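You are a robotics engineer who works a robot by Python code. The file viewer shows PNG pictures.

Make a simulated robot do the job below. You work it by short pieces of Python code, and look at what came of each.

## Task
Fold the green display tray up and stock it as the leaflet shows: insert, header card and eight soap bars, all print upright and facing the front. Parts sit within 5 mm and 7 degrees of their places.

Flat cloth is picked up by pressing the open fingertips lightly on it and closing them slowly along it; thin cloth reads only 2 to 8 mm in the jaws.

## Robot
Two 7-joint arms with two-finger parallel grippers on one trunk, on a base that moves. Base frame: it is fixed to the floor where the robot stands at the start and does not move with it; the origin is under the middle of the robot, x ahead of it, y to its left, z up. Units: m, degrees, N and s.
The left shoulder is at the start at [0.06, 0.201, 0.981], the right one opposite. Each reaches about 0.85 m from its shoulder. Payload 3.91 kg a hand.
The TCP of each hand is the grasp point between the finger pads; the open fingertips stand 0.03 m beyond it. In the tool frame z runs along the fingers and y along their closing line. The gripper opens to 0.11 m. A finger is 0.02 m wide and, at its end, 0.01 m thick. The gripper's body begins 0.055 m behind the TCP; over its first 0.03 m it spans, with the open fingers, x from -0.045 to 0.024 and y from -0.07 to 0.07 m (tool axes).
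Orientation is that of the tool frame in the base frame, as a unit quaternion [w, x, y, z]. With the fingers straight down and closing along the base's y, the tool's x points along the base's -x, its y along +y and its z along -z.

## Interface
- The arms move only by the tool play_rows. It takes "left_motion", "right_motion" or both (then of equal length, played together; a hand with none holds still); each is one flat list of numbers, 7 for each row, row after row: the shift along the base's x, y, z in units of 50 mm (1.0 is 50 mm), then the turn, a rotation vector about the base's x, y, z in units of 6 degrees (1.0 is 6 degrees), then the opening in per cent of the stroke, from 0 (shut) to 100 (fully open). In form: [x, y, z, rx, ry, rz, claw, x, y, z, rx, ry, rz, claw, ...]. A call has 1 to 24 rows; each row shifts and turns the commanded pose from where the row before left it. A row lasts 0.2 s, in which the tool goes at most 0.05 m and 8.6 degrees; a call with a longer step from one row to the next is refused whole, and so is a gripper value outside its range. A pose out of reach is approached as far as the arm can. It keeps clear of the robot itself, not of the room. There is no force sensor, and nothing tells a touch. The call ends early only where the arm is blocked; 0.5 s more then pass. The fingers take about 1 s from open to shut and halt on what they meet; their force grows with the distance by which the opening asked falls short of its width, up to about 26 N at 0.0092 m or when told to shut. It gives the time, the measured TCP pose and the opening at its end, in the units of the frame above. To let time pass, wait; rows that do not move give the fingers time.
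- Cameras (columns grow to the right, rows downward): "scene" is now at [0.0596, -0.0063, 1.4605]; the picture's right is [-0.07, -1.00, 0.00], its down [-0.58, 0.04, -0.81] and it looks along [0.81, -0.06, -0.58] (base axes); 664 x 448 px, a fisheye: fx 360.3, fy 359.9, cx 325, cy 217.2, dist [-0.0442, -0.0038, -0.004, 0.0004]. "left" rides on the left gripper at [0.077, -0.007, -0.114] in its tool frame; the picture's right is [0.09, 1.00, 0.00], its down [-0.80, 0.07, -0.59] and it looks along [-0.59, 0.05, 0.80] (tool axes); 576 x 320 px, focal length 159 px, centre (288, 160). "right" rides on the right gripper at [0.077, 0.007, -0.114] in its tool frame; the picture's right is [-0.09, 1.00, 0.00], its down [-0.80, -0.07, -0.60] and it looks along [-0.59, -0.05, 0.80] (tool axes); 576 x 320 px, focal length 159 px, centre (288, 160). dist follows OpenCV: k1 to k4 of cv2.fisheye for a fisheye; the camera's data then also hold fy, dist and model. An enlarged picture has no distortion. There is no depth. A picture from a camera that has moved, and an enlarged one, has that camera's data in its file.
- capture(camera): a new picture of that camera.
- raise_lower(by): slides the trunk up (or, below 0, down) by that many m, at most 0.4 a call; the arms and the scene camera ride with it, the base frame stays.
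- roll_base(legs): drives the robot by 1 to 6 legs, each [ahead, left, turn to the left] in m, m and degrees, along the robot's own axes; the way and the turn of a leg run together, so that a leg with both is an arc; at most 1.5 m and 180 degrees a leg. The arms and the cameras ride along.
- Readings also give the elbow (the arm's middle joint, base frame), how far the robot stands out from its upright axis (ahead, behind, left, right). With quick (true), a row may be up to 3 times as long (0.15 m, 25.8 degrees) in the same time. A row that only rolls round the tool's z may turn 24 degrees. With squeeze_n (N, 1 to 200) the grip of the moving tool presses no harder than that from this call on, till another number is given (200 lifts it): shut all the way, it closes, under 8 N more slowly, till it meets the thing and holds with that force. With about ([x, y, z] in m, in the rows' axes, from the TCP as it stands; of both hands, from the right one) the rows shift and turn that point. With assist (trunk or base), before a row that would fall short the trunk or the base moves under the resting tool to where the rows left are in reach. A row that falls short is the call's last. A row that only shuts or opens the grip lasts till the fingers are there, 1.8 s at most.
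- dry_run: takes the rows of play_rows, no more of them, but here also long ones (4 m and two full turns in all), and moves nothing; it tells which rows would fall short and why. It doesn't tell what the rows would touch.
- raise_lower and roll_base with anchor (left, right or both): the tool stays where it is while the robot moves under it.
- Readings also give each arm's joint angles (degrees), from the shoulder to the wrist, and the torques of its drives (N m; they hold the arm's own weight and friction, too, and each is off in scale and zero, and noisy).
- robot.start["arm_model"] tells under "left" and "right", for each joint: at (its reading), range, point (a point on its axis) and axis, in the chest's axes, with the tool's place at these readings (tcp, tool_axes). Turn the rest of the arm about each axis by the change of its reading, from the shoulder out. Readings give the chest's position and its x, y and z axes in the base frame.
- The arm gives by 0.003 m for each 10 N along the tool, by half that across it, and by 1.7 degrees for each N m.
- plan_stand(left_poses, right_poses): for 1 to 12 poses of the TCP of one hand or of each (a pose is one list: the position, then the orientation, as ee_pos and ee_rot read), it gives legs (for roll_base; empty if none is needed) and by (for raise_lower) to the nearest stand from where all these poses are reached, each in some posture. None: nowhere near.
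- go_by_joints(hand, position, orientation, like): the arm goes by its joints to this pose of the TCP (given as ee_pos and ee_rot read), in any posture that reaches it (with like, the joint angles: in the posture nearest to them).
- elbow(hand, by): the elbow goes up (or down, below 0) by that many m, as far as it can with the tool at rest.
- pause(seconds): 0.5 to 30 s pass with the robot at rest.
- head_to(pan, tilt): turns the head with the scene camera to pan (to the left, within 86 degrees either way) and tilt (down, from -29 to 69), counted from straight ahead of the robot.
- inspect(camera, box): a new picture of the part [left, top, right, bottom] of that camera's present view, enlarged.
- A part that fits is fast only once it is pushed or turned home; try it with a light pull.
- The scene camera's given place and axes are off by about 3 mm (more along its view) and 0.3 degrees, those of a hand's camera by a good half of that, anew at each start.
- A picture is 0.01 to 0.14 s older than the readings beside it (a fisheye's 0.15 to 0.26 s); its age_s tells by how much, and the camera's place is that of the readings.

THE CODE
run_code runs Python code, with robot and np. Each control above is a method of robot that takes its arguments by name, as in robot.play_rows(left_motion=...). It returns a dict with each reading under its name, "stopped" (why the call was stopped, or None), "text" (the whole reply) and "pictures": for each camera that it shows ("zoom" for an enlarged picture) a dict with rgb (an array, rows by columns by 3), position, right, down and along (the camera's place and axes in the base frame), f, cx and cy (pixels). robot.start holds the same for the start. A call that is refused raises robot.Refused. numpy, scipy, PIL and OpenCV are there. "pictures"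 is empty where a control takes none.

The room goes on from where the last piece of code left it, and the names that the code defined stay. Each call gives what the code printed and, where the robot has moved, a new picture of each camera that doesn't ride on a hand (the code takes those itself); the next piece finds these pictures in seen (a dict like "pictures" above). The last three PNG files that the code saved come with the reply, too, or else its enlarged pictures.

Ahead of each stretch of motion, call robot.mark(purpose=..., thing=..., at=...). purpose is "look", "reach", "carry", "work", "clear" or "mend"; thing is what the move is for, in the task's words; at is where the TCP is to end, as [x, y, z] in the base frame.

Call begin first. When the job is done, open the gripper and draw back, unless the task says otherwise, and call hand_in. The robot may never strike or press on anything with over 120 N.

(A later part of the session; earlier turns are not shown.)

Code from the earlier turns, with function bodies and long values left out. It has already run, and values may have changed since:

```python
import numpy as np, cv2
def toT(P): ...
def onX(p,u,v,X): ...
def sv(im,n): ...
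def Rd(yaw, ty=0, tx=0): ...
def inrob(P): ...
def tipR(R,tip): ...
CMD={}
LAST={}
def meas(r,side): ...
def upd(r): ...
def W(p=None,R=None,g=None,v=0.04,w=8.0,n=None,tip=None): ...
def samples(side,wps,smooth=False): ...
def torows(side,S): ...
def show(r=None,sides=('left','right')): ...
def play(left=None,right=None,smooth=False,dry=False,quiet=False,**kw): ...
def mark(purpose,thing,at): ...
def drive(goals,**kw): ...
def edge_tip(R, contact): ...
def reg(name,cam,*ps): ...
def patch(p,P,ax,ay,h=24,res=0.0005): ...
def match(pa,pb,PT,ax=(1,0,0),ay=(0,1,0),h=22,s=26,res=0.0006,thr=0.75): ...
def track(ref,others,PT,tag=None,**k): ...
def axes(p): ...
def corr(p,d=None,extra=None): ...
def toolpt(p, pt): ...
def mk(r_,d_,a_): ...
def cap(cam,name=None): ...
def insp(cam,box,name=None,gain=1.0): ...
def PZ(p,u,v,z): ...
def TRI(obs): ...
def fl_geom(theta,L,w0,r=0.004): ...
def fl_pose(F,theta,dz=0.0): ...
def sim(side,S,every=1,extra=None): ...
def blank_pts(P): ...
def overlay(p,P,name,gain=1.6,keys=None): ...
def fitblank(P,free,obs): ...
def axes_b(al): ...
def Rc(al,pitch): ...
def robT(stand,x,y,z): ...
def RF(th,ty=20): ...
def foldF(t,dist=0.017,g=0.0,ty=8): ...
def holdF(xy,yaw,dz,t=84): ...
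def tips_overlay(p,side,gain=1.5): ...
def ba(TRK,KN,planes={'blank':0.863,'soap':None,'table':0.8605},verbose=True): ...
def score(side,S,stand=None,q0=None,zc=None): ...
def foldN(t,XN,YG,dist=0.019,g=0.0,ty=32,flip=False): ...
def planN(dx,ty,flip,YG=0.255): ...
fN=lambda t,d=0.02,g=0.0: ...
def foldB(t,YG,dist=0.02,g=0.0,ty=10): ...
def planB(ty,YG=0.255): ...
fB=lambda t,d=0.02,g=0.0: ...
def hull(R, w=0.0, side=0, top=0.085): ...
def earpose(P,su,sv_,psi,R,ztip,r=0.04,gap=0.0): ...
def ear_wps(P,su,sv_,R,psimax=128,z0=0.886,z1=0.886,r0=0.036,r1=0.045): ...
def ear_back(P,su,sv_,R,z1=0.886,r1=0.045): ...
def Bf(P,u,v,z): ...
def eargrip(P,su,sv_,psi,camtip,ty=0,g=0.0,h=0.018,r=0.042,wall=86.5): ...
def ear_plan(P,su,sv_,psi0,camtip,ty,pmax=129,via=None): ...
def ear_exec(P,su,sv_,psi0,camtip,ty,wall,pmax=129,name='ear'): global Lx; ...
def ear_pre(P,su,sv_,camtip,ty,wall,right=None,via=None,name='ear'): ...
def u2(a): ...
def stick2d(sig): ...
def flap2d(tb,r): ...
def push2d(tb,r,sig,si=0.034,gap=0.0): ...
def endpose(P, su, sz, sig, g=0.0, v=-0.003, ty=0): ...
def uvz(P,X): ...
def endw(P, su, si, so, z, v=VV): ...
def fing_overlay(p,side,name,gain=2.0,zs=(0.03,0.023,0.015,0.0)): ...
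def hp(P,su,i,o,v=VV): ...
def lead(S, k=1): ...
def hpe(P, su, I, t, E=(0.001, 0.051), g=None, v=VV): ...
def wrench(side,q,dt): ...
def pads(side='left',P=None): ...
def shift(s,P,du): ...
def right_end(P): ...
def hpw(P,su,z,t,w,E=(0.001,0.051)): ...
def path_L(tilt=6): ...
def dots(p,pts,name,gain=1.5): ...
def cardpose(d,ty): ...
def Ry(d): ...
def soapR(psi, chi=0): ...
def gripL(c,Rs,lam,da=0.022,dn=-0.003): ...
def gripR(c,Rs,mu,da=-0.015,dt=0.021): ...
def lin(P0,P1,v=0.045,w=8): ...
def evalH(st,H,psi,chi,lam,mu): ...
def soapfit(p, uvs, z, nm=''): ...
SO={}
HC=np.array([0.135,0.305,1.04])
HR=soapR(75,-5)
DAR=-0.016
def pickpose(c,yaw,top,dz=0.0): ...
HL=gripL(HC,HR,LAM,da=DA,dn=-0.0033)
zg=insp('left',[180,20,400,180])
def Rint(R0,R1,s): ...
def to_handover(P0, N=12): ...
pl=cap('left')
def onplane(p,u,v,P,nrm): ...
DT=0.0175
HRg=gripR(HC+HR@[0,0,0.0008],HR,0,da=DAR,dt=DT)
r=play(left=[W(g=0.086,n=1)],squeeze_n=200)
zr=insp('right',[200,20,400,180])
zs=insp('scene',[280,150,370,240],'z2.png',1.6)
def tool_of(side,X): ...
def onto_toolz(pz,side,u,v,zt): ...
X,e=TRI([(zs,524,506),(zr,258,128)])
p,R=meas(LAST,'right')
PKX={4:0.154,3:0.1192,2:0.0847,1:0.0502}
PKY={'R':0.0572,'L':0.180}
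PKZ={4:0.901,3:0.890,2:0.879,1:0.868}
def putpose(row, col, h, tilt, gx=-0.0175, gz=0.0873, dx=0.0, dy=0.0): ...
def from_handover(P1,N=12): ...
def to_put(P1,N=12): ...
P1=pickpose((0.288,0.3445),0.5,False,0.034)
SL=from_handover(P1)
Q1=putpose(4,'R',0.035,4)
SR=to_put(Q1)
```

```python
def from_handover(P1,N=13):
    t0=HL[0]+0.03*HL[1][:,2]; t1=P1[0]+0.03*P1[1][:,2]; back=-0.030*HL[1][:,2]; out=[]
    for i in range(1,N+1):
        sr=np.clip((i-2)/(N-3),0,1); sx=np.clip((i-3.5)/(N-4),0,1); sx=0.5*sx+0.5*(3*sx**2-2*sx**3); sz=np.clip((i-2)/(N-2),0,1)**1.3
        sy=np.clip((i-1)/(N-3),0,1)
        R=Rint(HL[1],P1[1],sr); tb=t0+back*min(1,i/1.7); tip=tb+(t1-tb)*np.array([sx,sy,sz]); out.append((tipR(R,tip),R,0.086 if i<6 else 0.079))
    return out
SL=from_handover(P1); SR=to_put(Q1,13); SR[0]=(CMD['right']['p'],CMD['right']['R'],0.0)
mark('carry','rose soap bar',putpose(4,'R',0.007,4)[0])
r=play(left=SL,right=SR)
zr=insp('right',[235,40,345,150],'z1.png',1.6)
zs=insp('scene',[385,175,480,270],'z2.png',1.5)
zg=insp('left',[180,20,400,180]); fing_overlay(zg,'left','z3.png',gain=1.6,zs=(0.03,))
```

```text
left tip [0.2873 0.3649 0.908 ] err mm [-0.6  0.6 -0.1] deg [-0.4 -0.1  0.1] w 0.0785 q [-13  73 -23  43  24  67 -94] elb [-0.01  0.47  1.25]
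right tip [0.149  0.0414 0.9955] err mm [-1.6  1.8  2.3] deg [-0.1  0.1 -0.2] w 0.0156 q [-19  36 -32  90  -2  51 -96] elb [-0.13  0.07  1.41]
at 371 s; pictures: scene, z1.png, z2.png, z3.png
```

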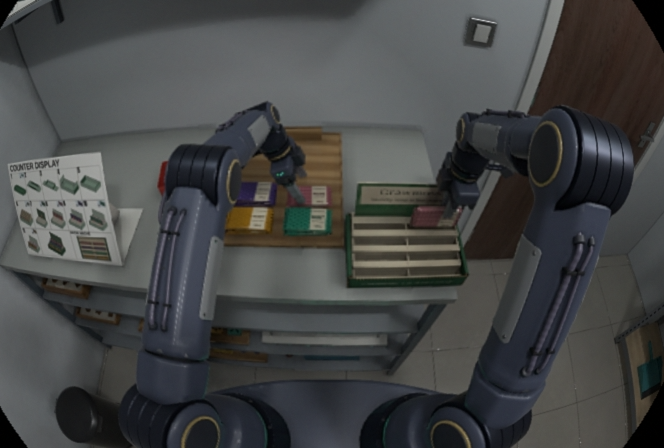

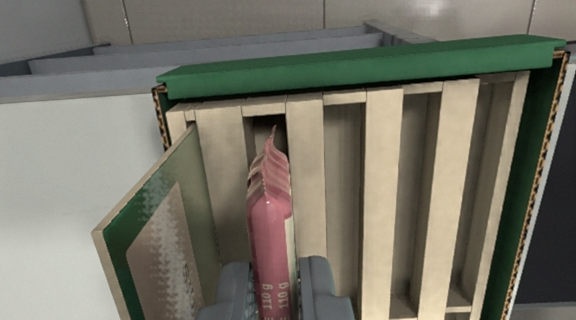

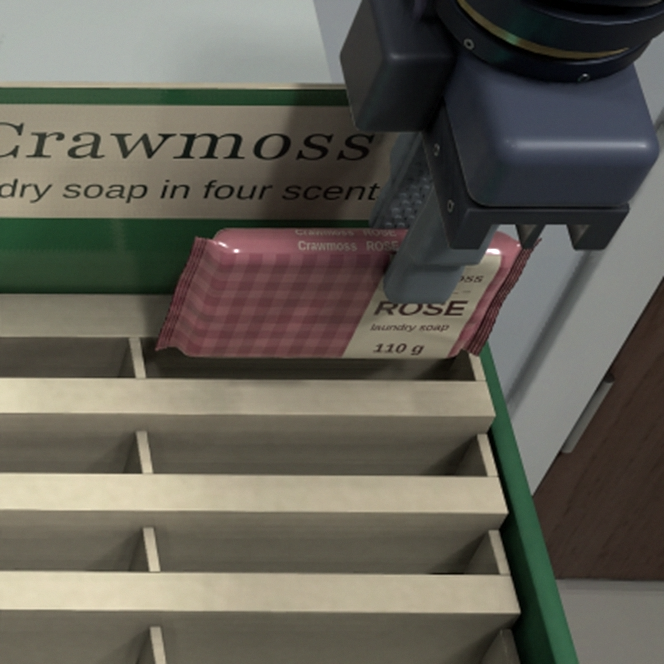

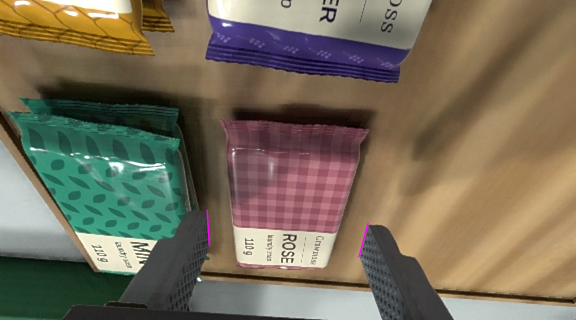

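```python
X,e=TRI([(zs,480,355),(zr,275,124)]); print('fin R',np.round(X,4),e)
print('fin L',np.round(onX(corr(zs),155,349,X[0]+0.001),4))
for a_,b_ in [((476,380),(286,113)),((467,353),(243,116))]: print('end',TRI([(zs,*a_),(zr,*b_)]))
for z in (0.927,0.930): print(z,'div',np.round(PZ(zs,139,337,z),4),np.round(PZ(zs,146,378,z),4),'end R cam',np.round(PZ(zr,286,113,z),4),np.round(PZ(zr,243,116,z),4))
p,R=meas(LAST,'right'); print('model bottom',np.round(p+R@[-0.0175,0,0.0873],4),'fin',np.round(p+R@[0.0405,0,0.088],4))
soapfit(zg,[(369,129),(221,120),(328,268),(237,266)],0.876,'rose2');
```

```text
fin R [ 0.148  -0.0011  0.9414] [0. 0.]
fin L [0.149  0.115  0.9416]
end (array([ 0.1445, -0.0025,  0.9305]), array([0.0004, 0.0004]))
end (array([ 0.1617, -0.0031,  0.9257]), array([0.0014, 0.0014]))
0.927 div [0.1652 0.116  0.927 ] [0.1467 0.1159 0.927 ] end R cam [ 0.1445 -0.0022  0.927 ] [ 0.1625 -0.0024  0.927 ]
0.93 div [0.163  0.1169 0.93  ] [0.1445 0.1167 0.93  ] end R cam [ 0.1443 -0.0028  0.93  ] [ 0.1621 -0.0029  0.93  ]
model bottom [0.1528 0.0588 0.9383] fin [0.1531 0.0008 0.9377]
rose2 c [0.2889 0.3477 0.876 ] yaw 2.0 len 0.1124 wid 0.0681
at 371 s; pictures: none, as the robot has not moved
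```

```python
for nm,uv,zt in [('fin bottom',(275,124),0.0865),('fin top',(265,195),0.018),('body top L',(247,215),0.024),('body top R',(292,215),0.024),('body bot L',(253,157),0.082),('body bot R',(288,155),0.082),('padL',(249,262),0.03),('padR',(299,258),0.03)]:
    print(nm,np.round(onto_toolz(zr,'right',*uv,zt),4))
p,R=meas(LAST,'right')
for uv in [(286,113),(243,116)]: print('pocket',np.round(tool_of('right',PZ(zr,*uv,0.929)),4))
z5=insp('right',[268,72,306,118],'z1.png',1.8)
```

```text
fin bottom [0.0419 0.0048 0.0865]
fin top [0.0366 0.0021 0.018 ]
body top L [ 0.0291 -0.0044  0.024 ]
body top R [0.0279 0.0093 0.024 ]
body bot L [ 0.0314 -0.0051  0.082 ]
body bot R [0.031 0.009 0.082]
padL [ 0.0106 -0.0066  0.03  ]
padR [0.0105 0.0105 0.03  ]
pocket [0.0438 0.0094 0.0961]
pocket [ 0.0441 -0.0084  0.0973]
at 371 s; pictures: z1.png
```

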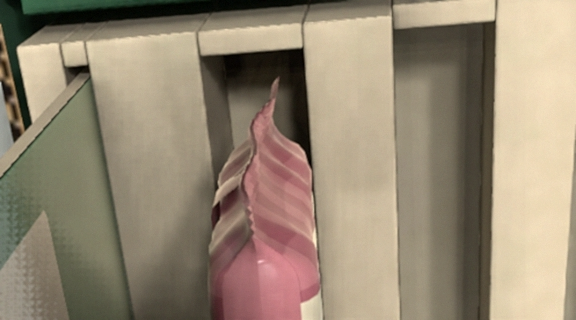

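```python
Q=[putpose(4,'R',h,4,dx=0.0013) for h in (0.029,0.020,0.011,0.004)]
P0=pickpose((0.2888,0.3445),1.2,False)
SL=samples('left',[W(p=P0[0]+[0,0,0.001],R=P0[1],n=4)])
r=play(left=SL,right=[(q[0],q[1],0.0) for q in Q]); print(r['right_joint torques'])
zs=insp('scene',[385,175,480,270],'z2.png',1.5)
zr=insp('right',[235,40,345,150],'z1.png',1.6)
```

```text
left tip [0.2877 0.3644 0.8755] err mm [-0.7  0.2  0.4] deg [-0.4 -0.  -0. ] w 0.0785 q [-13  76 -24  42  26  65 -95] elb [-0.    0.46  1.23]
right tip [0.1496 0.0421 0.9667] err mm [-2.4  2.4  4.5] deg [ 0.1 -0.1 -0.3] w 0.0156 q [-16  39 -31  92  -1  47 -97] elb [-0.11  0.07  1.4 ]
[-4.97, -12.83, 0.23, -5.27, -0.14, 0.05, -0.1]
at 372 s; pictures: scene, z2.png, z1.png
```

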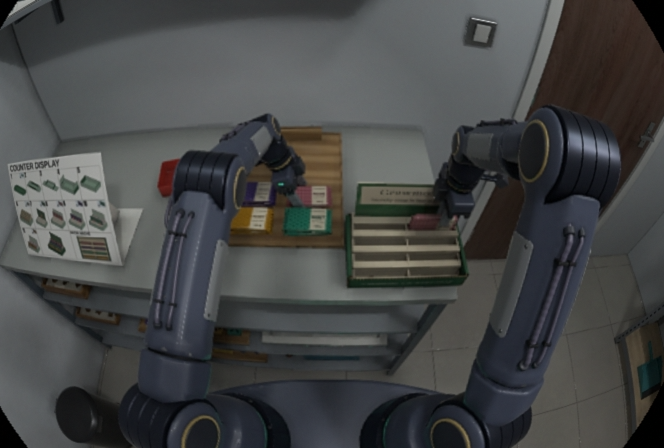

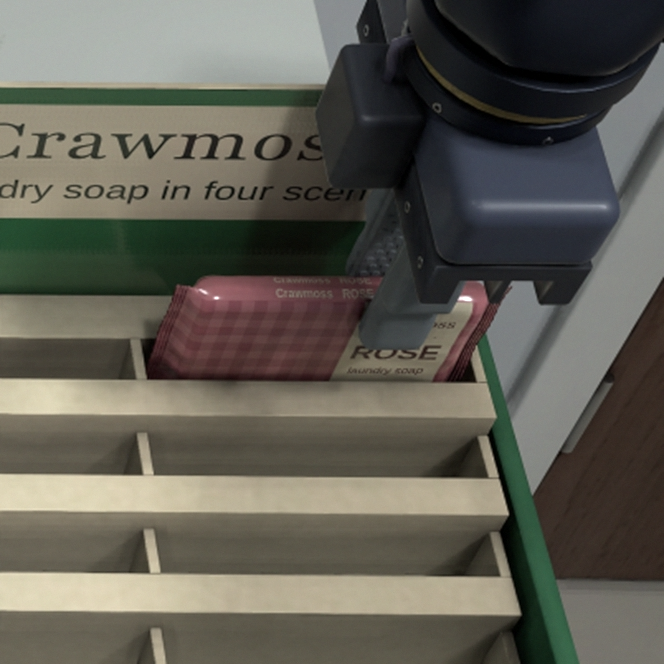

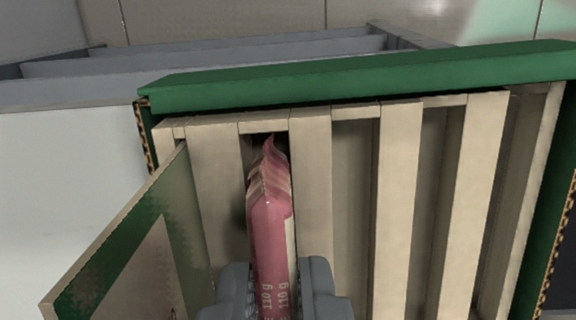

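```python
mark('clear','rose soap bar',CMD['right']['p']+[0,0,0.07])
r=play(left=[W(g=0.0,n=1)],right=[W(g=0.0215,n=1)],squeeze_n=20)
zs=insp('scene',[385,175,480,270],'z2.png',1.5)
zr=insp('right',[235,40,345,150],'z1.png',1.6)
pk=cap('left'); sv(np.clip(pk['rgb']*1.6,0,255).astype(np.uint8),'l.png')
```

```text
left tip [0.2874 0.3646 0.8751] err mm [-1.1  0.3  0. ] deg [-0.4 -0.3 -0. ] w 0.0686 q [-13  76 -24  43  26  64 -95] elb [-0.    0.46  1.23]
right tip [0.1493 0.0423 0.9667] err mm [-2.6  2.5  4.5] deg [ 0.2  0.2 -0.2] w 0.0214 q [-16  39 -30  92  -1  47 -97] elb [-0.11  0.07  1.4 ]
at 373 s; pictures: scene, z2.png, z1.png, l.png
```

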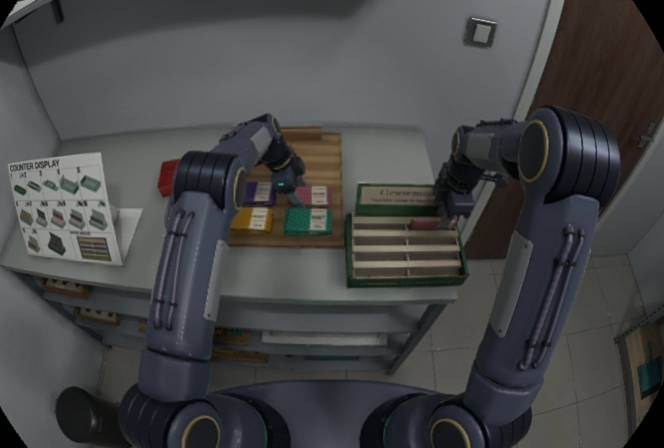

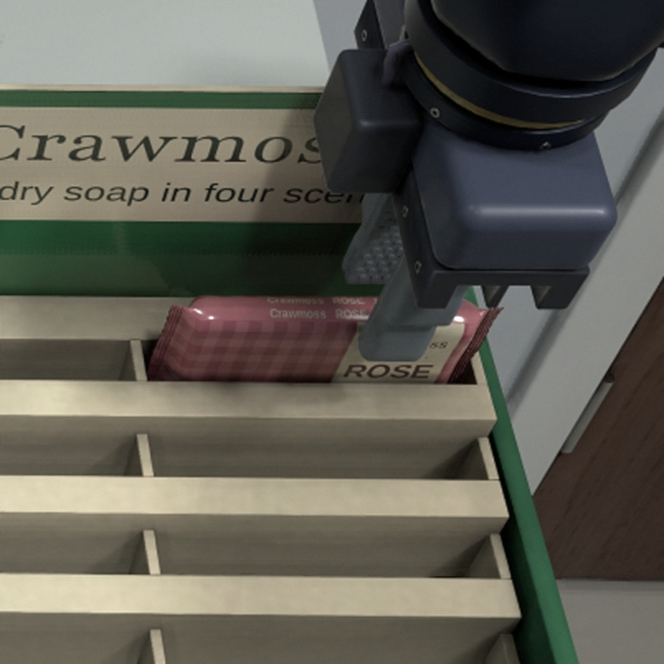

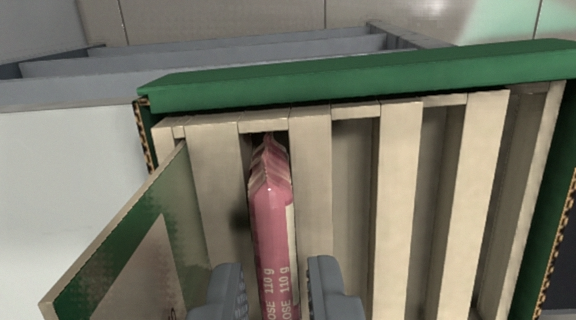

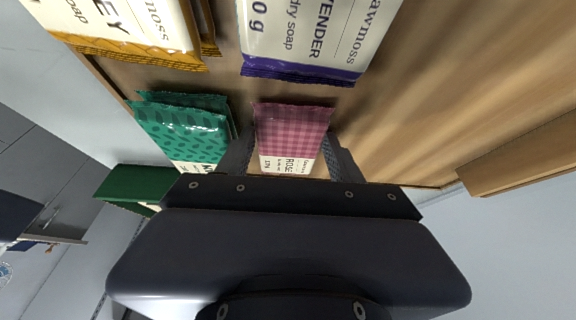

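```python
HRpre=gripR(HC,HR,0,da=DAR-0.002,dt=DT+0.034)
def right_to_pre(N=12):
    p0,R0,g0=CMD['right']['p'],CMD['right']['R'],CMD['right']['g']
    p1=p0+[-0.001,0,0.03]; p2=np.array([min(p0[0]-0.008,0.138),p0[1]+0.25*(HRpre[0][1]-p0[1]),max(p1[2]+0.05,1.085)])
    S=samples('right',[W(p=p1,n=2),W(p=p2,R=Rint(R0,HRpre[1],0.2),n=3),W(p=HRpre[0]+[-0.003,-0.03,0.004],R=HRpre[1],g=0.036,n=N-7),W(p=HRpre[0],n=2)],smooth=True)
    return S
SL=to_handover((CMD['left']['p'],CMD['left']['R'])); SR=right_to_pre()
mark('carry','rose soap bar',HL[0])
r=play(left=SL,right=SR)
def hand_pics():
    global zr,zs,pl
    zr=insp('right',[200,20,400,180]); fing_overlay(zr,'right','z1.png',gain=1.6,zs=(0.03,))
    zs=insp('scene',[280,150,370,240],'z2.png',1.6)
hand_pics(); zt=insp('scene',[385,175,480,270],'z3.png',1.5)
```

```text
left tip [0.141  0.326  1.0397] err mm [1.1 1.5 0.4] deg [-0.1 -0.3 -0.3] w 0.0686 q [  11   47   28  132   -3  -61 -126] elb [-0.08  0.63  1.33]
right tip [0.1438 0.2875 1.0922] err mm [-3.   1.7  2.5] deg [-0.  -0.2  0.2] w 0.0366 q [-35  54 -26  54   8  94 -67] elb [-0.09  0.18  1.37]
at 377 s; pictures: scene, z1.png, z2.png, z3.png
```

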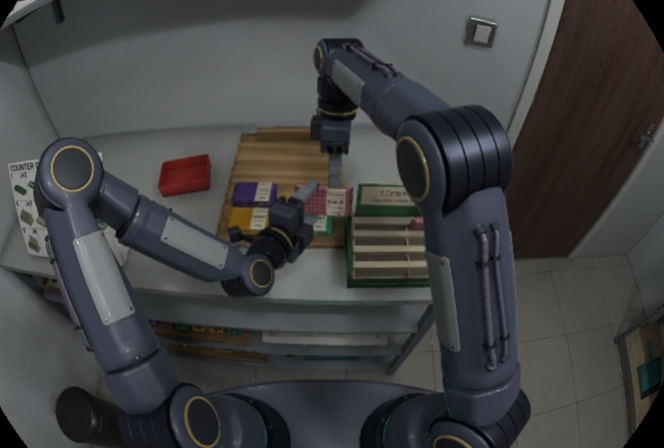

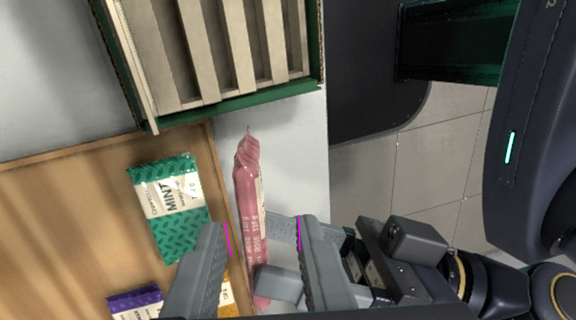

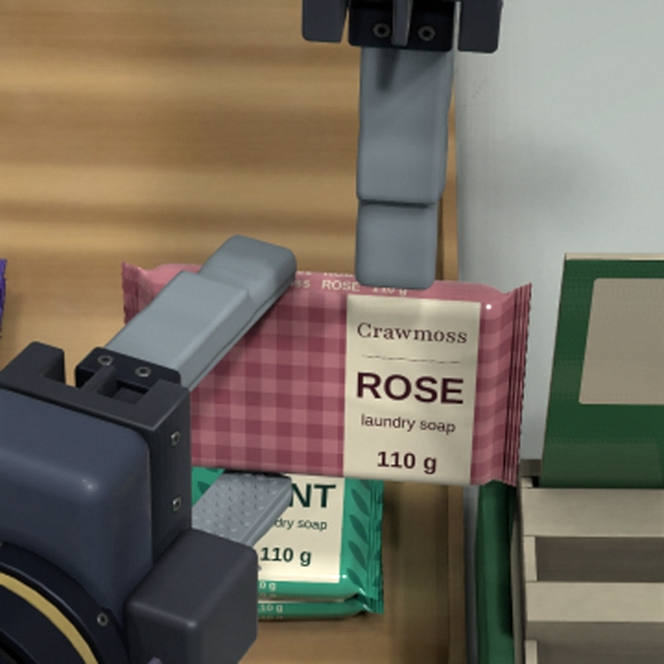

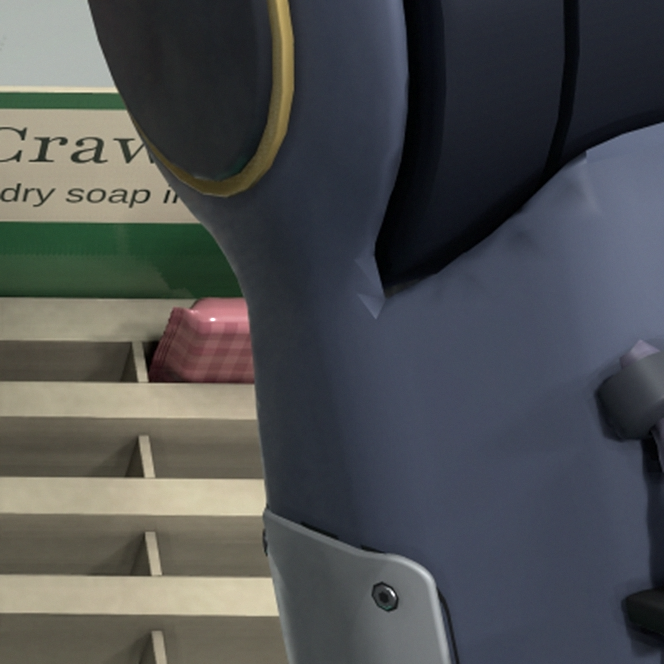

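```python
X,e=TRI([(zs,517,486),(zr,248,125)]); print('fin bottom tool',np.round(tool_of('right',X),4),e)
p,R=meas(LAST,'right')
print([np.round(tool_of('right',onplane(zs,*uv,X,R[:,1])),4) for uv in [(531,283),(517,486),(122,262)]])
print([np.round(onto_toolz(zr,'right',*uv,0.056),4) for uv in [(240,230),(266,230)]])
def tip_of(side): 
    p,R=meas(LAST,side); return p+0.03*R[:,2]
print('left tip in right tool',np.round(tool_of('right',tip_of('left')),4))
```

```text
fin bottom tool [ 0.0372 -0.0065  0.1183] [0.0014 0.0014]
[array([ 0.0374, -0.0065,  0.0476]), array([ 0.0386, -0.0065,  0.1188]), array([-0.0778, -0.0065,  0.0504])]
[array([-0.0089, -0.0146,  0.056 ]), array([-0.0103,  0.0008,  0.056 ])]
left tip in right tool [-0.0381 -0.0076  0.0823]
at 377 s; pictures: none, as the robot has not moved
```

```python
OFFR=np.array([-0.002,0.0015,0.0025]); CMD['right']['p']=CMD['right']['p']+OFFR
def take(d):
    p0,R0=CMD['right']['p'],CMD['right']['R']; d=np.array(d)
    r=play(right=[(p0+R0@(d*[1,1,0.4]),R0,0.032),(p0+R0@d,R0,0.026),(p0+R0@d,R0,0.0)],squeeze_n=22,quiet=True)
    if r['right_grip_width']>0.02: r=play(right=[W(g=0.0,n=2)],quiet=True)
    w=r['right_grip_width']; print('right w',w); assert 0.013<w<0.018
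    r=play(left=[W(g=0.086,n=1)],squeeze_n=200); show(r,['right'])
take((-0.002,-0.0075,0.0337)); hand_pics()
zl_=insp('scene',[220,172,284,240],'z3.png',1.6)
```

```text
right w 0.0154
left tip [0.1413 0.3264 1.0389] err mm [ 1.5  2.  -0.2] deg [-0.2  0.1 -0.5] w 0.0866 q [  12   47   29  132   -3  -60 -126] elb [-0.08  0.63  1.33]
right tip [0.1443 0.288  1.0563] err mm [ 1.  -1.5 -1.4] deg [-0.1  0.1 -0.2] w 0.0153 q [-34  56 -25  58   8  89 -67] elb [-0.09  0.18  1.36]
at 380 s; pictures: scene, z1.png, z2.png, z3.png
```

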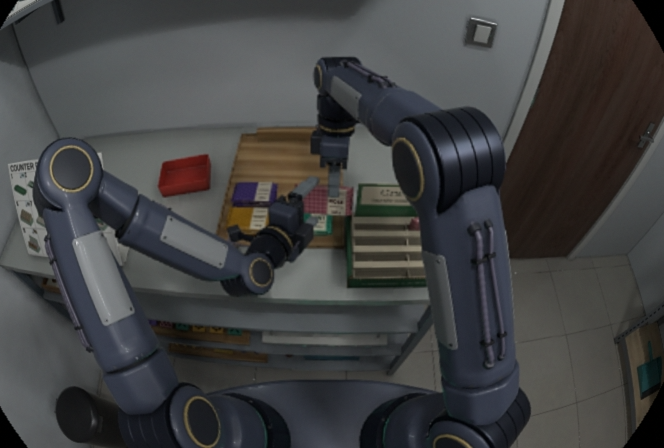

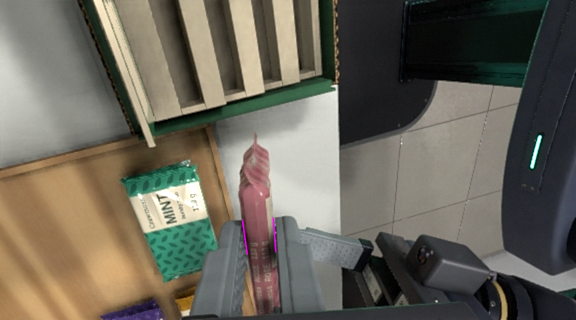

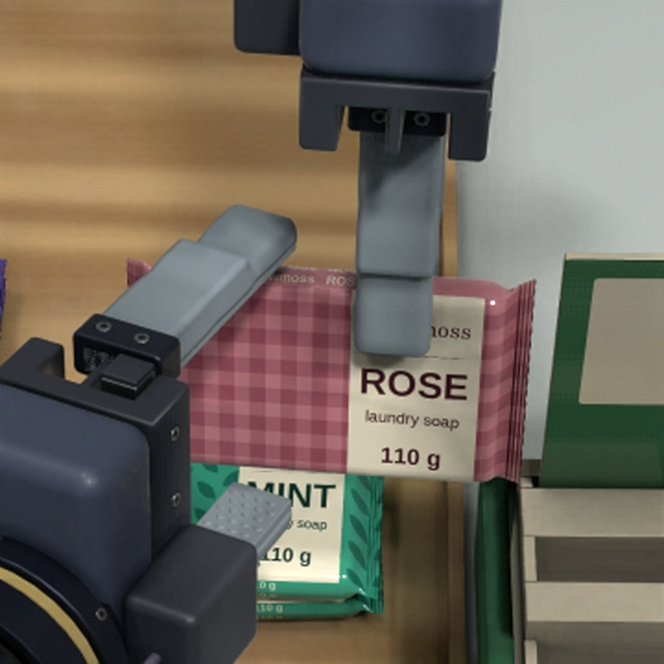

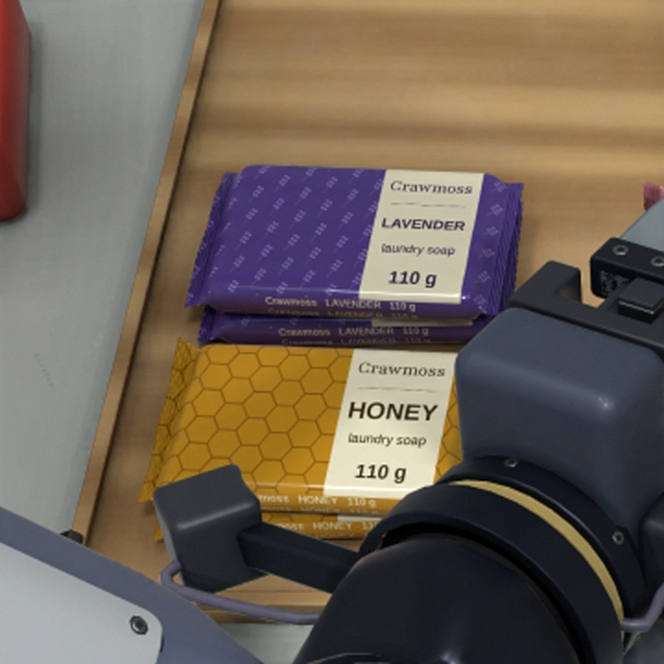

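```python
def ingrip(top,bot,rc=None):
    p,R=meas(LAST,'right'); A=np.array([tool_of('right',onplane(zs,*uv,p+0.001*R[:,1],R[:,1])) for uv in (top,bot)]); print(np.round(A,4))
    gx=A[:,0].mean()-0.058; gz=A[:,2].mean()+0.0343
    if rc: print('right cam fin',np.round(onto_toolz(zr,'right',*rc,gz),4))
    print('gx %.4f gz %.4f'%(gx,gz)); return gx,gz
gx,gz=ingrip((536,279),(521,482),(255,132))
def to_put(P1,N=13):
    p0=CMD['right']['p']; mid=np.array([min(P1[0][0],0.130),P1[0][1]+0.012,max(P1[0][2]+0.03,min(1.065,P1[0][2]+0.06))])
    S=samples('right',[W(n=2,g=0.0),W(p=p0+[0,-0.05,0],R=Rint(CMD['right']['R'],P1[1],0.25),n=2),W(p=mid,R=P1[1],n=N-7),W(p=P1[0]+[0,0,0.008],n=2),W(p=P1[0],n=1)],smooth=True)
    S[0]=(p0,CMD['right']['R'],0.0); return S
def put_pics(col):
    global zr,zs,zg
    zr=insp('right',[235,40,345,150],'z1.png',1.6)
    zs=insp('scene',[385,175,480,270] if col=='R' else [340,175,435,270],'z2.png',1.5)
    zg=insp('left',[180,20,400,180]); fing_overlay(zg,'left','z3.png',gain=1.6,zs=(0.03,))
c,yaw=SO['lav']; P1=pickpose(c,yaw,True,0.028); SL=from_handover(P1)
Q1=putpose(4,'L',0.037,4,gx,gz); SR=to_put(Q1)
print(score('left',SL),score('right',SR))
mark('carry','rose soap bar',putpose(4,'L',0.008,4,gx,gz)[0])
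r=play(left=SL,right=SR); put_pics('L')
```

```text
[[0.0392 0.001  0.0128]
 [0.0401 0.001  0.0838]]
right cam fin [0.0387 0.0008 0.0826]
gx -0.0183 gz 0.0826
{'err': np.float64(0.0), 'margin': array([108,  49, 118,  14, 154,  41,  46]), 'step': 17, 'qend': array([   5,   69,   -7,   38,    6,   74, -101]), 'elbmin': array([-0.17,  0.57,  1.24]), 'elbmax': array([-0.  ,  0.66,  1.39])} {'err': np.float64(0.0), 'margin': array([ 93,  62, 116,  56, 156,  26,  90]), 'step': 4, 'qend': array([-31,  42, -30,  90,  -1,  50, -82]), 'elbmin': array([-0.14,  0.12,  1.36]), 'elbmax': array([-0.08,  0.19,  1.43])}
left tip [0.2923 0.5086 0.9156] err mm [ 3.3 -0.5 -2. ] deg [-0.3 -0.1 -0.1] w 0.0784 q [   6   69   -3   38    3   75 -100] elb [-0.01  0.58  1.23]
right tip [0.1507 0.1606 0.9916] err mm [ 0.7 -1.1  1.1] deg [ 0.1  0.1 -0.3] w 0.0153 q [-32  42 -31  90   0  51 -82] elb [-0.12  0.13  1.41]
at 383 s; pictures: scene, z1.png, z2.png, z3.png
```

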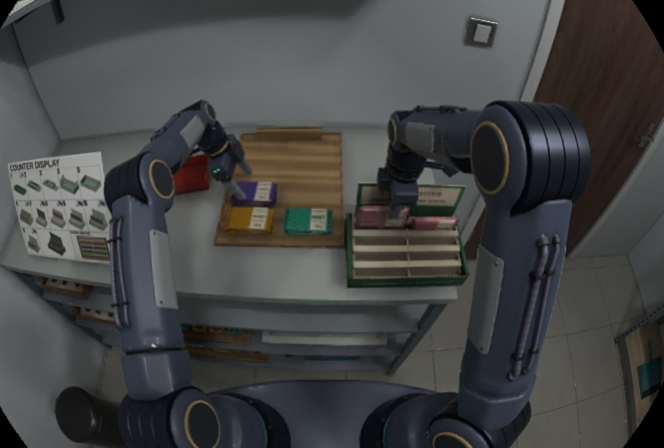

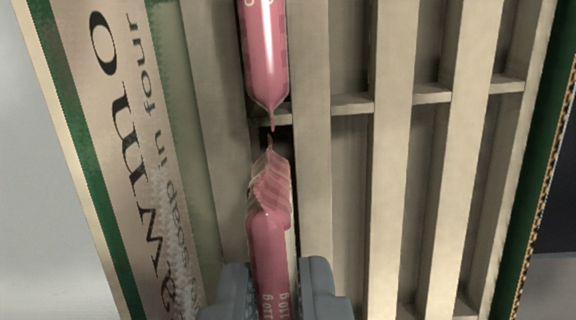

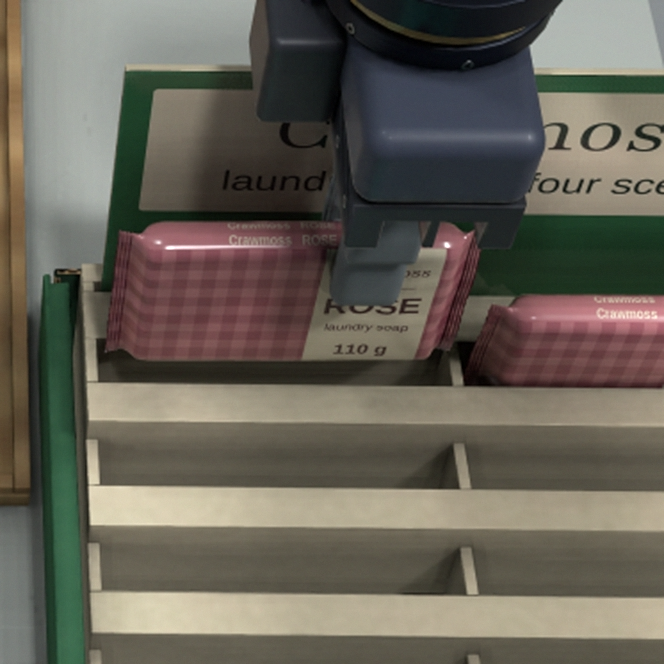

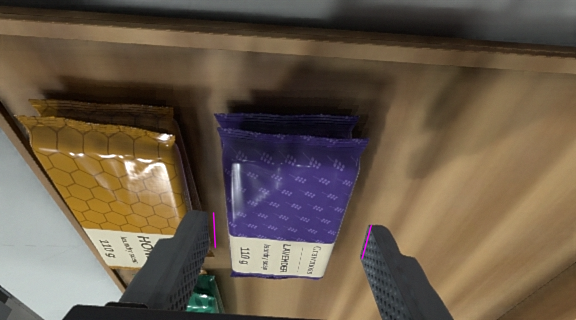

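```python
def putcheck(row,gz,finR,finL,finRC,pf,pb,endR,endL):
    ztop=PKZ[row]+0.028
    X,e=TRI([(zs,*finR),(zr,*finRC)]); XL=onX(corr(zs),*finL,X[0])
    eR=PZ(zs,*endR,ztop+0.001); eL=PZ(zs,*endL,ztop+0.001)
    F=tool_of('right',PZ(zr,*pf,ztop)); B=tool_of('right',PZ(zr,*pb,ztop))
    print('finR',np.round(X,4),round(e[0],4),'finL',np.round(XL,4),'ends',np.round(eR,4),np.round(eL,4))
    print('gap R %.4f (right cam %.4f) gap L %.4f'%(X[1]-eR[1],F[0]-onto_toolz(zr,'right',*finRC,gz)[0],eL[1]-XL[1]),'pocket y in tool',np.round([F[1],B[1]],4),'-> dx %.4f'%(0.002-(F[1]+B[1])/2),'h %.4f'%(X[2]-PKZ[row]))
putcheck(4,gz,(449,351),(106,350),(269,133),(293,124),(248,127),(455,386),(97,382))
soapfit(zg,[(367,141),(217,128),(322,278),(232,276)],0.892,'lav'); print([np.round(PZ(zg,*uv,0.876),4) for uv in [(357,117),(214,113)]])
```

```text
finR [0.1529 0.1212 0.9365] 0.0002 finL [0.1529 0.2364 0.935 ] ends [0.1432 0.1194 0.93  ] [0.1432 0.2394 0.93  ]
gap R 0.0018 (right cam 0.0006) gap L 0.0031 pocket y in tool [ 0.0117 -0.0069] -> dx -0.0004 h 0.0355
lav c [0.2881 0.4923 0.892 ] yaw -1.9 len 0.1149 wid 0.0672
[array([0.3202, 0.5505, 0.876 ]), array([0.2525, 0.5482, 0.876 ])]
at 383 s; pictures: none, as the robot has not moved
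```

```python
def put_and_pick(row,col,hs,tilt,gx,gz,dx,dy,P0,nm,wopen=0.0215):
    Q=[putpose(row,col,h,tilt,gx,gz,dx=dx,dy=dy) for h in hs]
    SL=None if P0 is None else samples('left',[W(p=P0[0],R=P0[1],n=len(hs))])
    r=play(left=SL,right=[(q[0],q[1],0.0) for q in Q])
    p,R=meas(r,'right'); ez=p[2]-CMD['right']['p'][2]
    if ez>0.005: print('NOT DOWN',ez); return False
    mark('clear',nm,CMD['right']['p']+[0,0,0.07])
    r=play(left=None if P0 is None else [W(g=0.0,n=1)],right=[W(g=wopen,n=1)],squeeze_n=20); return True
P0=pickpose((0.2865,0.490),-1.9,True,0.001)
put_and_pick(4,'L',(0.029,0.021,0.013),4,gx,gz,0.0,0.0008,P0,'rose soap bar'); put_pics('L')
```

```text
left tip [0.2864 0.5102 0.8907] err mm [-0.8  0.4  0.1] deg [-0.3 -0.1 -0.1] w 0.0784 q [   7   70   -2   39    3   71 -101] elb [-0.01  0.58  1.22]
right tip [0.1488 0.1625 0.9662] err mm [-1.2  0.1 -0.3] deg [-0.  -0.  -0.3] w 0.0153 q [-30  44 -30  92   0  47 -82] elb [-0.11  0.13  1.4 ]
left tip [0.2868 0.5101 0.8909] err mm [-0.4  0.3  0.3] deg [-0.4 -0.1 -0.1] w 0.0685 q [   7   70   -2   39    3   72 -101] elb [-0.01  0.58  1.22]
right tip [0.1482 0.162  0.9668] err mm [-1.8 -0.4  0.3] deg [-0.  -0.  -0.2] w 0.0215 q [-30  44 -30  92   0  47 -82] elb [-0.11  0.13  1.4 ]
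at 386 s; pictures: scene, z1.png, z2.png, z3.png
```

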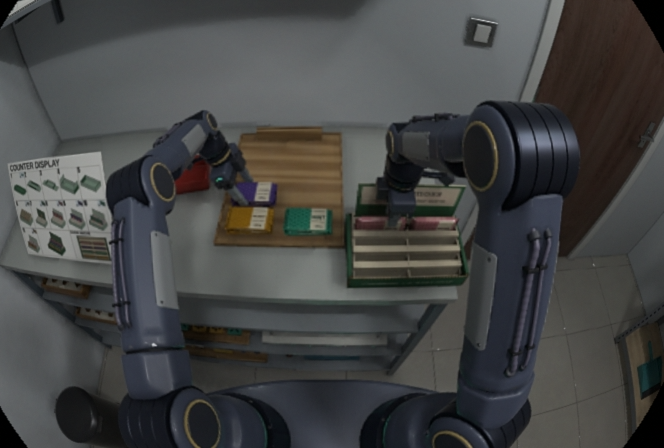

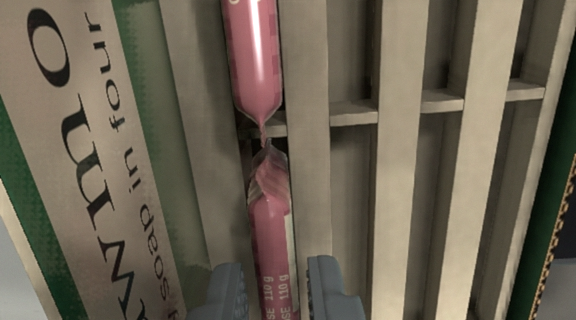

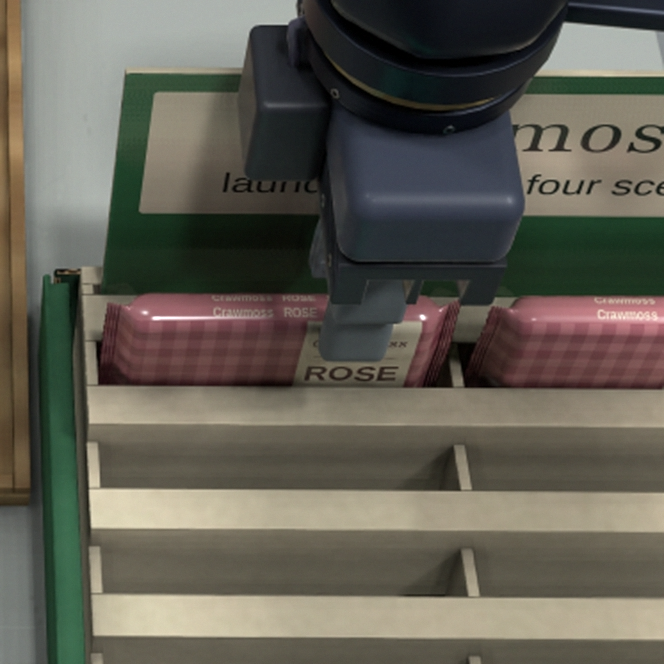

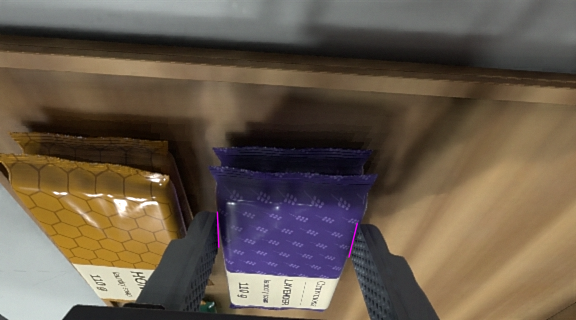

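```python
def go_handover(nm):
    SL=to_handover((CMD['left']['p'],CMD['left']['R'])); SR=right_to_pre()
    mark('carry',nm,HL[0])
    r=play(left=SL,right=SR); hand_pics()
    print('left tip in right tool',np.round(tool_of('right',tip_of('left')),4))
go_handover('lavender soap bar')
```

```text
left tip [0.14   0.3277 1.0389] err mm [ 0.2  3.1 -0.1] deg [ 0.2  0.2 -0.3] w 0.0684 q [  11   46   28  132   -3  -60 -126] elb [-0.08  0.63  1.34]
right tip [0.1475 0.2856 1.089 ] err mm [ 0.7 -0.3 -0.7] deg [-0.1 -0.2 -0. ] w 0.0363 q [-35  55 -26  54   8  94 -67] elb [-0.09  0.18  1.37]
left tip in right tool [-0.0413 -0.002   0.0813]
at 389 s; pictures: scene, z1.png, z2.png
```

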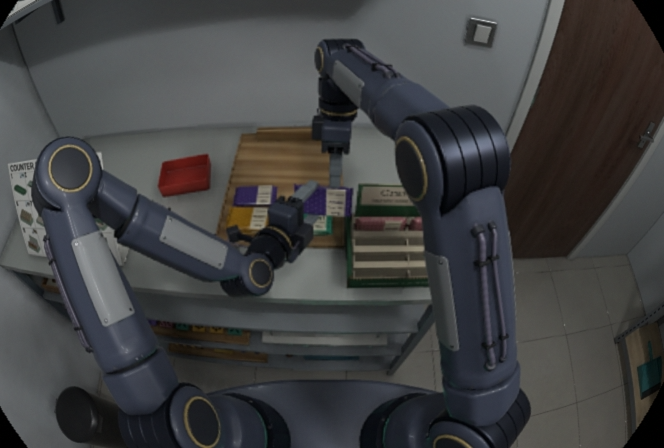

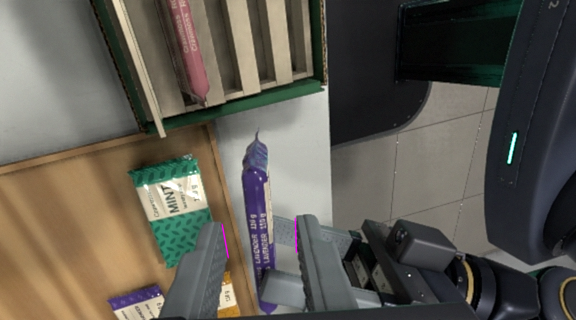

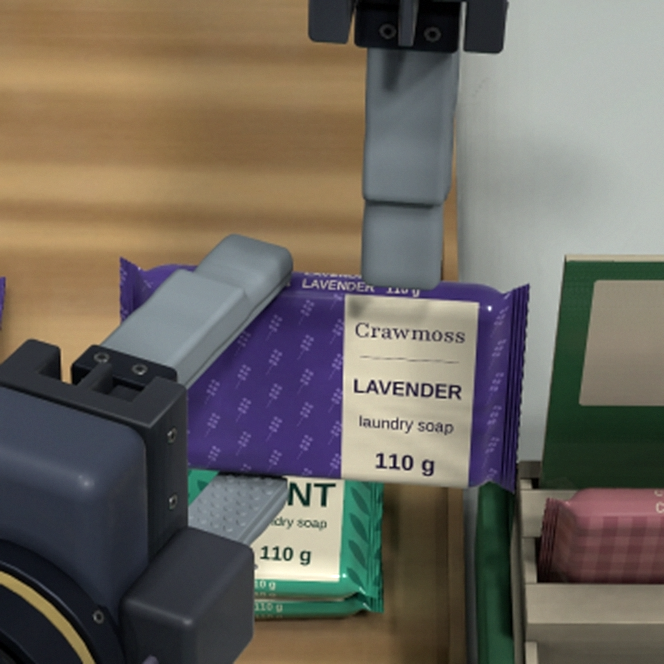

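```python
def take_auto(top,bot,eL,eR,eng=0.016):
    p,R=meas(LAST,'right')
    y=np.mean([onto_toolz(zr,'right',*uv,0.054)[1] for uv in (eL,eR)])-0.0012
    Xs=[onplane(zs,*uv,p+(y+0.001)*R[:,1],R[:,1]) for uv in (top,bot)]; A=np.array([tool_of('right',X) for X in Xs])
    cx=A[:,0].mean()-0.058; cz=A[:,2].mean()
    d=np.array([cx+0.0185,y,cz-0.0343+eng-0.03]); print('d',np.round(d,4)); assert abs(d[0])<0.008 and abs(y)<0.01 and 0.025<d[2]<0.042
    take(d); return -0.0185,0.03-eng+0.0686
gx,gz=take_auto((529,284),(515,490),(249,230),(274,230)); hand_pics()
zl_=insp('scene',[220,172,284,240],'z3.png',1.6)
```

```text
d [-0.0038 -0.0013  0.033 ]
right w 0.0157
left tip [0.1395 0.3262 1.0378] err mm [-0.4  1.7 -1.3] deg [-0.2  0.1 -0.2] w 0.0853 q [  11   46   28  132   -3  -60 -126] elb [-0.08  0.63  1.33]
right tip [0.1383 0.2892 1.0572] err mm [-1.5 -1.1 -0.3] deg [-0.2 -0.  -0.2] w 0.0157 q [-35  55 -26  60   8  89 -67] elb [-0.09  0.18  1.37]
at 392 s; pictures: scene, z1.png, z2.png, z3.png
```

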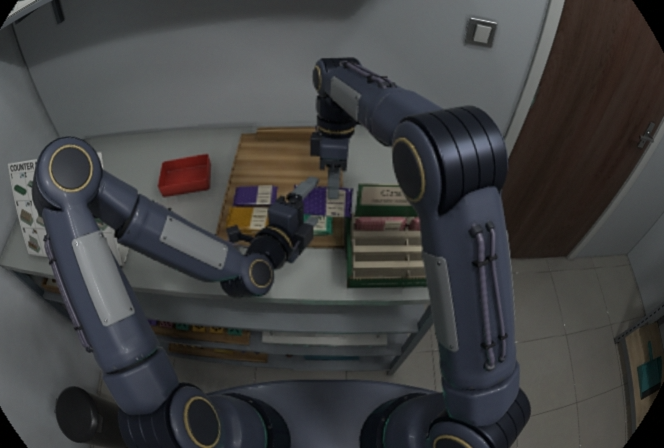

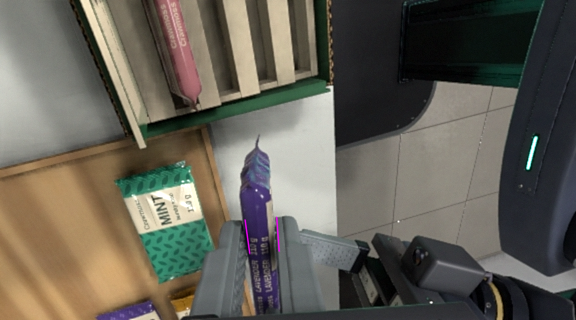

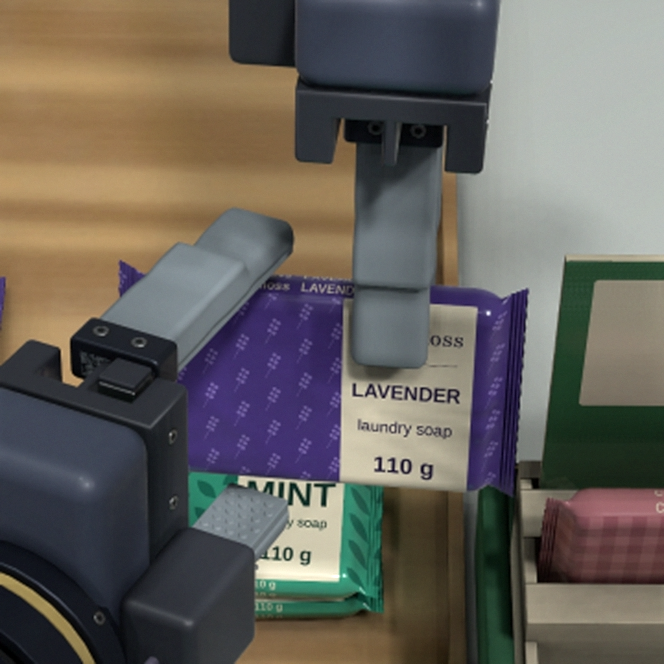

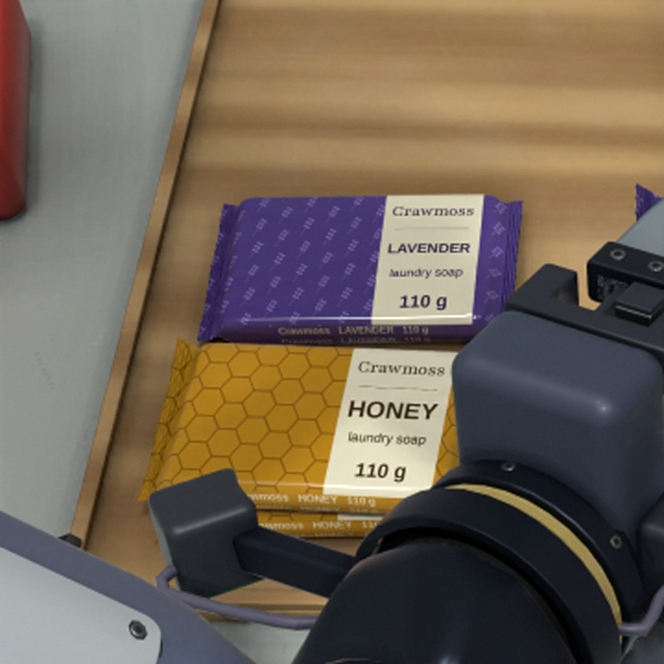

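```python
gx,gz=ingrip((528,289),(514,496),(258,134))
c,yaw=soapfit(zl_,[(224,204),(197,342),(523,201),(511,335)],0.875,'lav2')
def go_put(row,col,tilt,gx,gz,P1,nm,h=0.046):
    SR=to_put(putpose(row,col,h,tilt,gx,gz)); SL=from_handover(P1)
    mark('carry',nm,putpose(row,col,0.0,tilt,gx,gz)[0])
    r=play(left=SL,right=SR); put_pics(col)
PKX={k:v-0.0008 for k,v in PKX.items()}
go_put(3,'R',2,gx,gz,pickpose(c,yaw,False,0.034),'lavender soap bar')
```

```text
[[0.0377 0.001  0.0122]
 [0.0389 0.001  0.0844]]
right cam fin [0.0373 0.0009 0.0826]
gx -0.0197 gz 0.0826
lav2 c [0.2884 0.491  0.875 ] yaw 2.0 len 0.1157 wid 0.0682
left tip [0.2877 0.5109 0.9082] err mm [-0.1  0.   0.1] deg [-0.4 -0.2 -0.3] w 0.0786 q [  6  67  -5  42   5  70 -98] elb [-0.01  0.58  1.24]
right tip [0.1161 0.0382 0.9894] err mm [-1.   0.6  0.9] deg [ 0.1  0.2 -0.1] w 0.0157 q [-20  33 -34  96  -2  50 -97] elb [-0.14  0.06  1.42]
at 396 s; pictures: scene, z1.png, z2.png, z3.png
```

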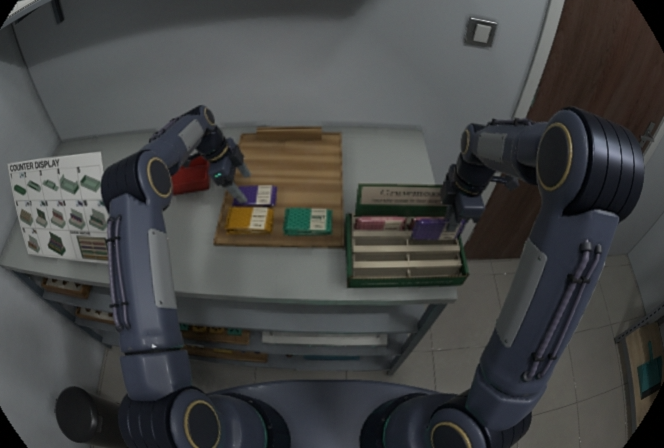

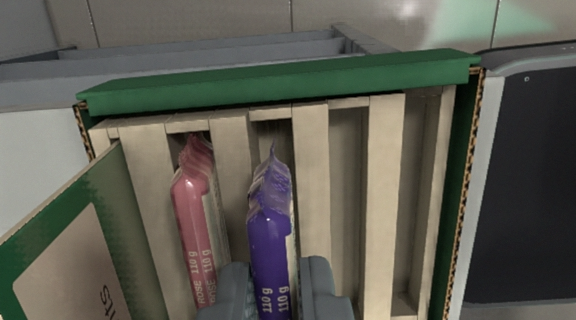

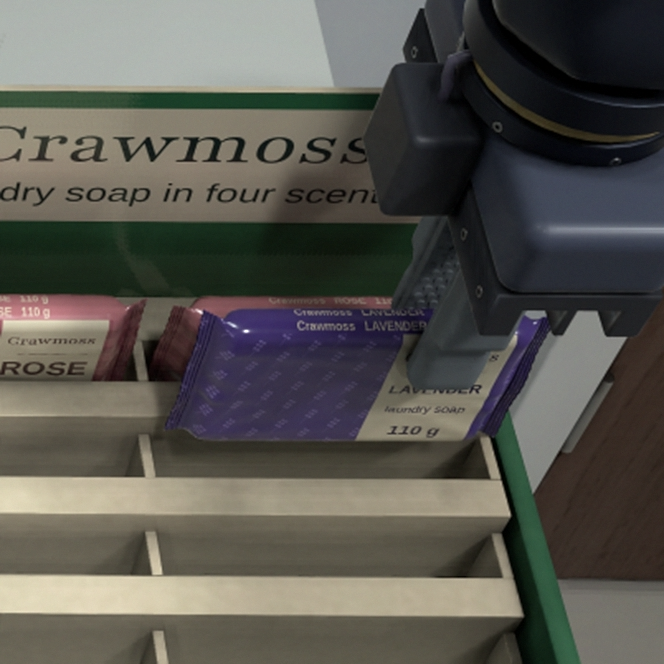

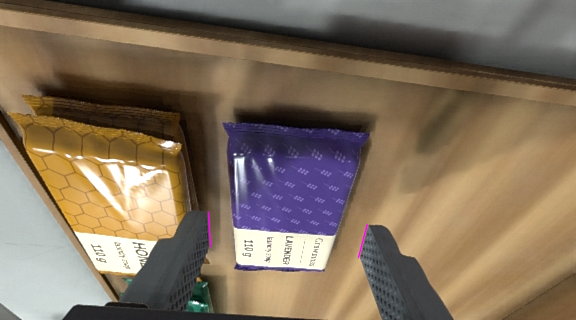

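```python
def putcheck(row,gz,finR,finL,finRC,pf,pb,endR,endL):
    ztop=PKZ[row]+0.028; p,R=meas(LAST,'right')
    X,e=TRI([(zs,*finR),(zr,*finRC)]); B0=p+R@[0.04,0.002,gz]
    XL=onX(corr(zs),*finL,X[0])
    eR=PZ(zs,*endR,ztop+0.001); eL=PZ(zs,*endL,ztop+0.001)
    F=PZ(zr,*pf,ztop); B=PZ(zr,*pb,ztop); fr=p+R@onto_toolz(zr,'right',*finRC,gz)
    gR,gR2,gL=X[1]-eR[1],fr[1]-F[1],eL[1]-XL[1]
    dx=(F[0]+B[0])/2-B0[0]; dy=(gL-(gR+gR2)/2)/2
    print('finR',np.round(X,4),round(e[0],4),'gaps R %.4f %.4f L %.4f'%(gR,gR2,gL),'pocket X %.4f %.4f'%(F[0],B[0]),'dx %.4f dy %.4f h %.4f'%(dx,dy,X[2]-PKZ[row])); return dx,dy
dx,dy=putcheck(3,gz,(494,436),(165,431),(274,141),(292,117),(250,121),(488,478),(156,477))
soapfit(zg,[(371,132),(223,123),(325,271),(235,268)],0.876,'lav2');
```

```text
finR [0.1169 0.0009 0.9369] 0.0013 gaps R 0.0029 0.0047 L 0.0010 pocket X 0.1107 0.1286 dx 0.0036 dy -0.0014 h 0.0469
lav2 c [0.2892 0.4921 0.876 ] yaw 1.7 len 0.1154 wid 0.0690
at 396 s; pictures: none, as the robot has not moved
```

```python
rr=robot.capture(camera='right'); print([k for k in rr.keys()])
def refresh():
    rr=robot.capture(camera='right')
    if 'right_ee_pos' in rr: upd(rr)
    return rr
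old=meas(LAST,'right'); refresh(); new=meas(LAST,'right'); print(old[0],new[0]); show(LAST)
pc=rr['pictures']['right']; print(np.round(new[1].T@(toT(np.array(pc['position']))-new[0]),4), np.round(toT(np.array(zr['position'])),4),np.round(toT(np.array(pc['position'])),4))
```

```text
['stopped', 'text', 'taken', 'pictures']
[0.1151 0.0381 1.0194] [0.1151 0.0381 1.0194]
left tip [0.2877 0.5109 0.9082] err mm [-0.1  0.   0.1] deg [-0.4 -0.2 -0.3] w 0.0786 q [  6  67  -5  42   5  70 -98] elb [-0.01  0.58  1.24]
right tip [0.1161 0.0382 0.9894] err mm [-1.   0.6  0.9] deg [ 0.1  0.2 -0.1] w 0.0157 q [-20  33 -34  96  -2  50 -97] elb [-0.14  0.06  1.42]
[ 0.0781  0.0052 -0.1143] [ 0.1069 -0.0402  1.1333] [ 0.1069 -0.0402  1.1333]
at 396 s; pictures: none, as the robot has not moved
```

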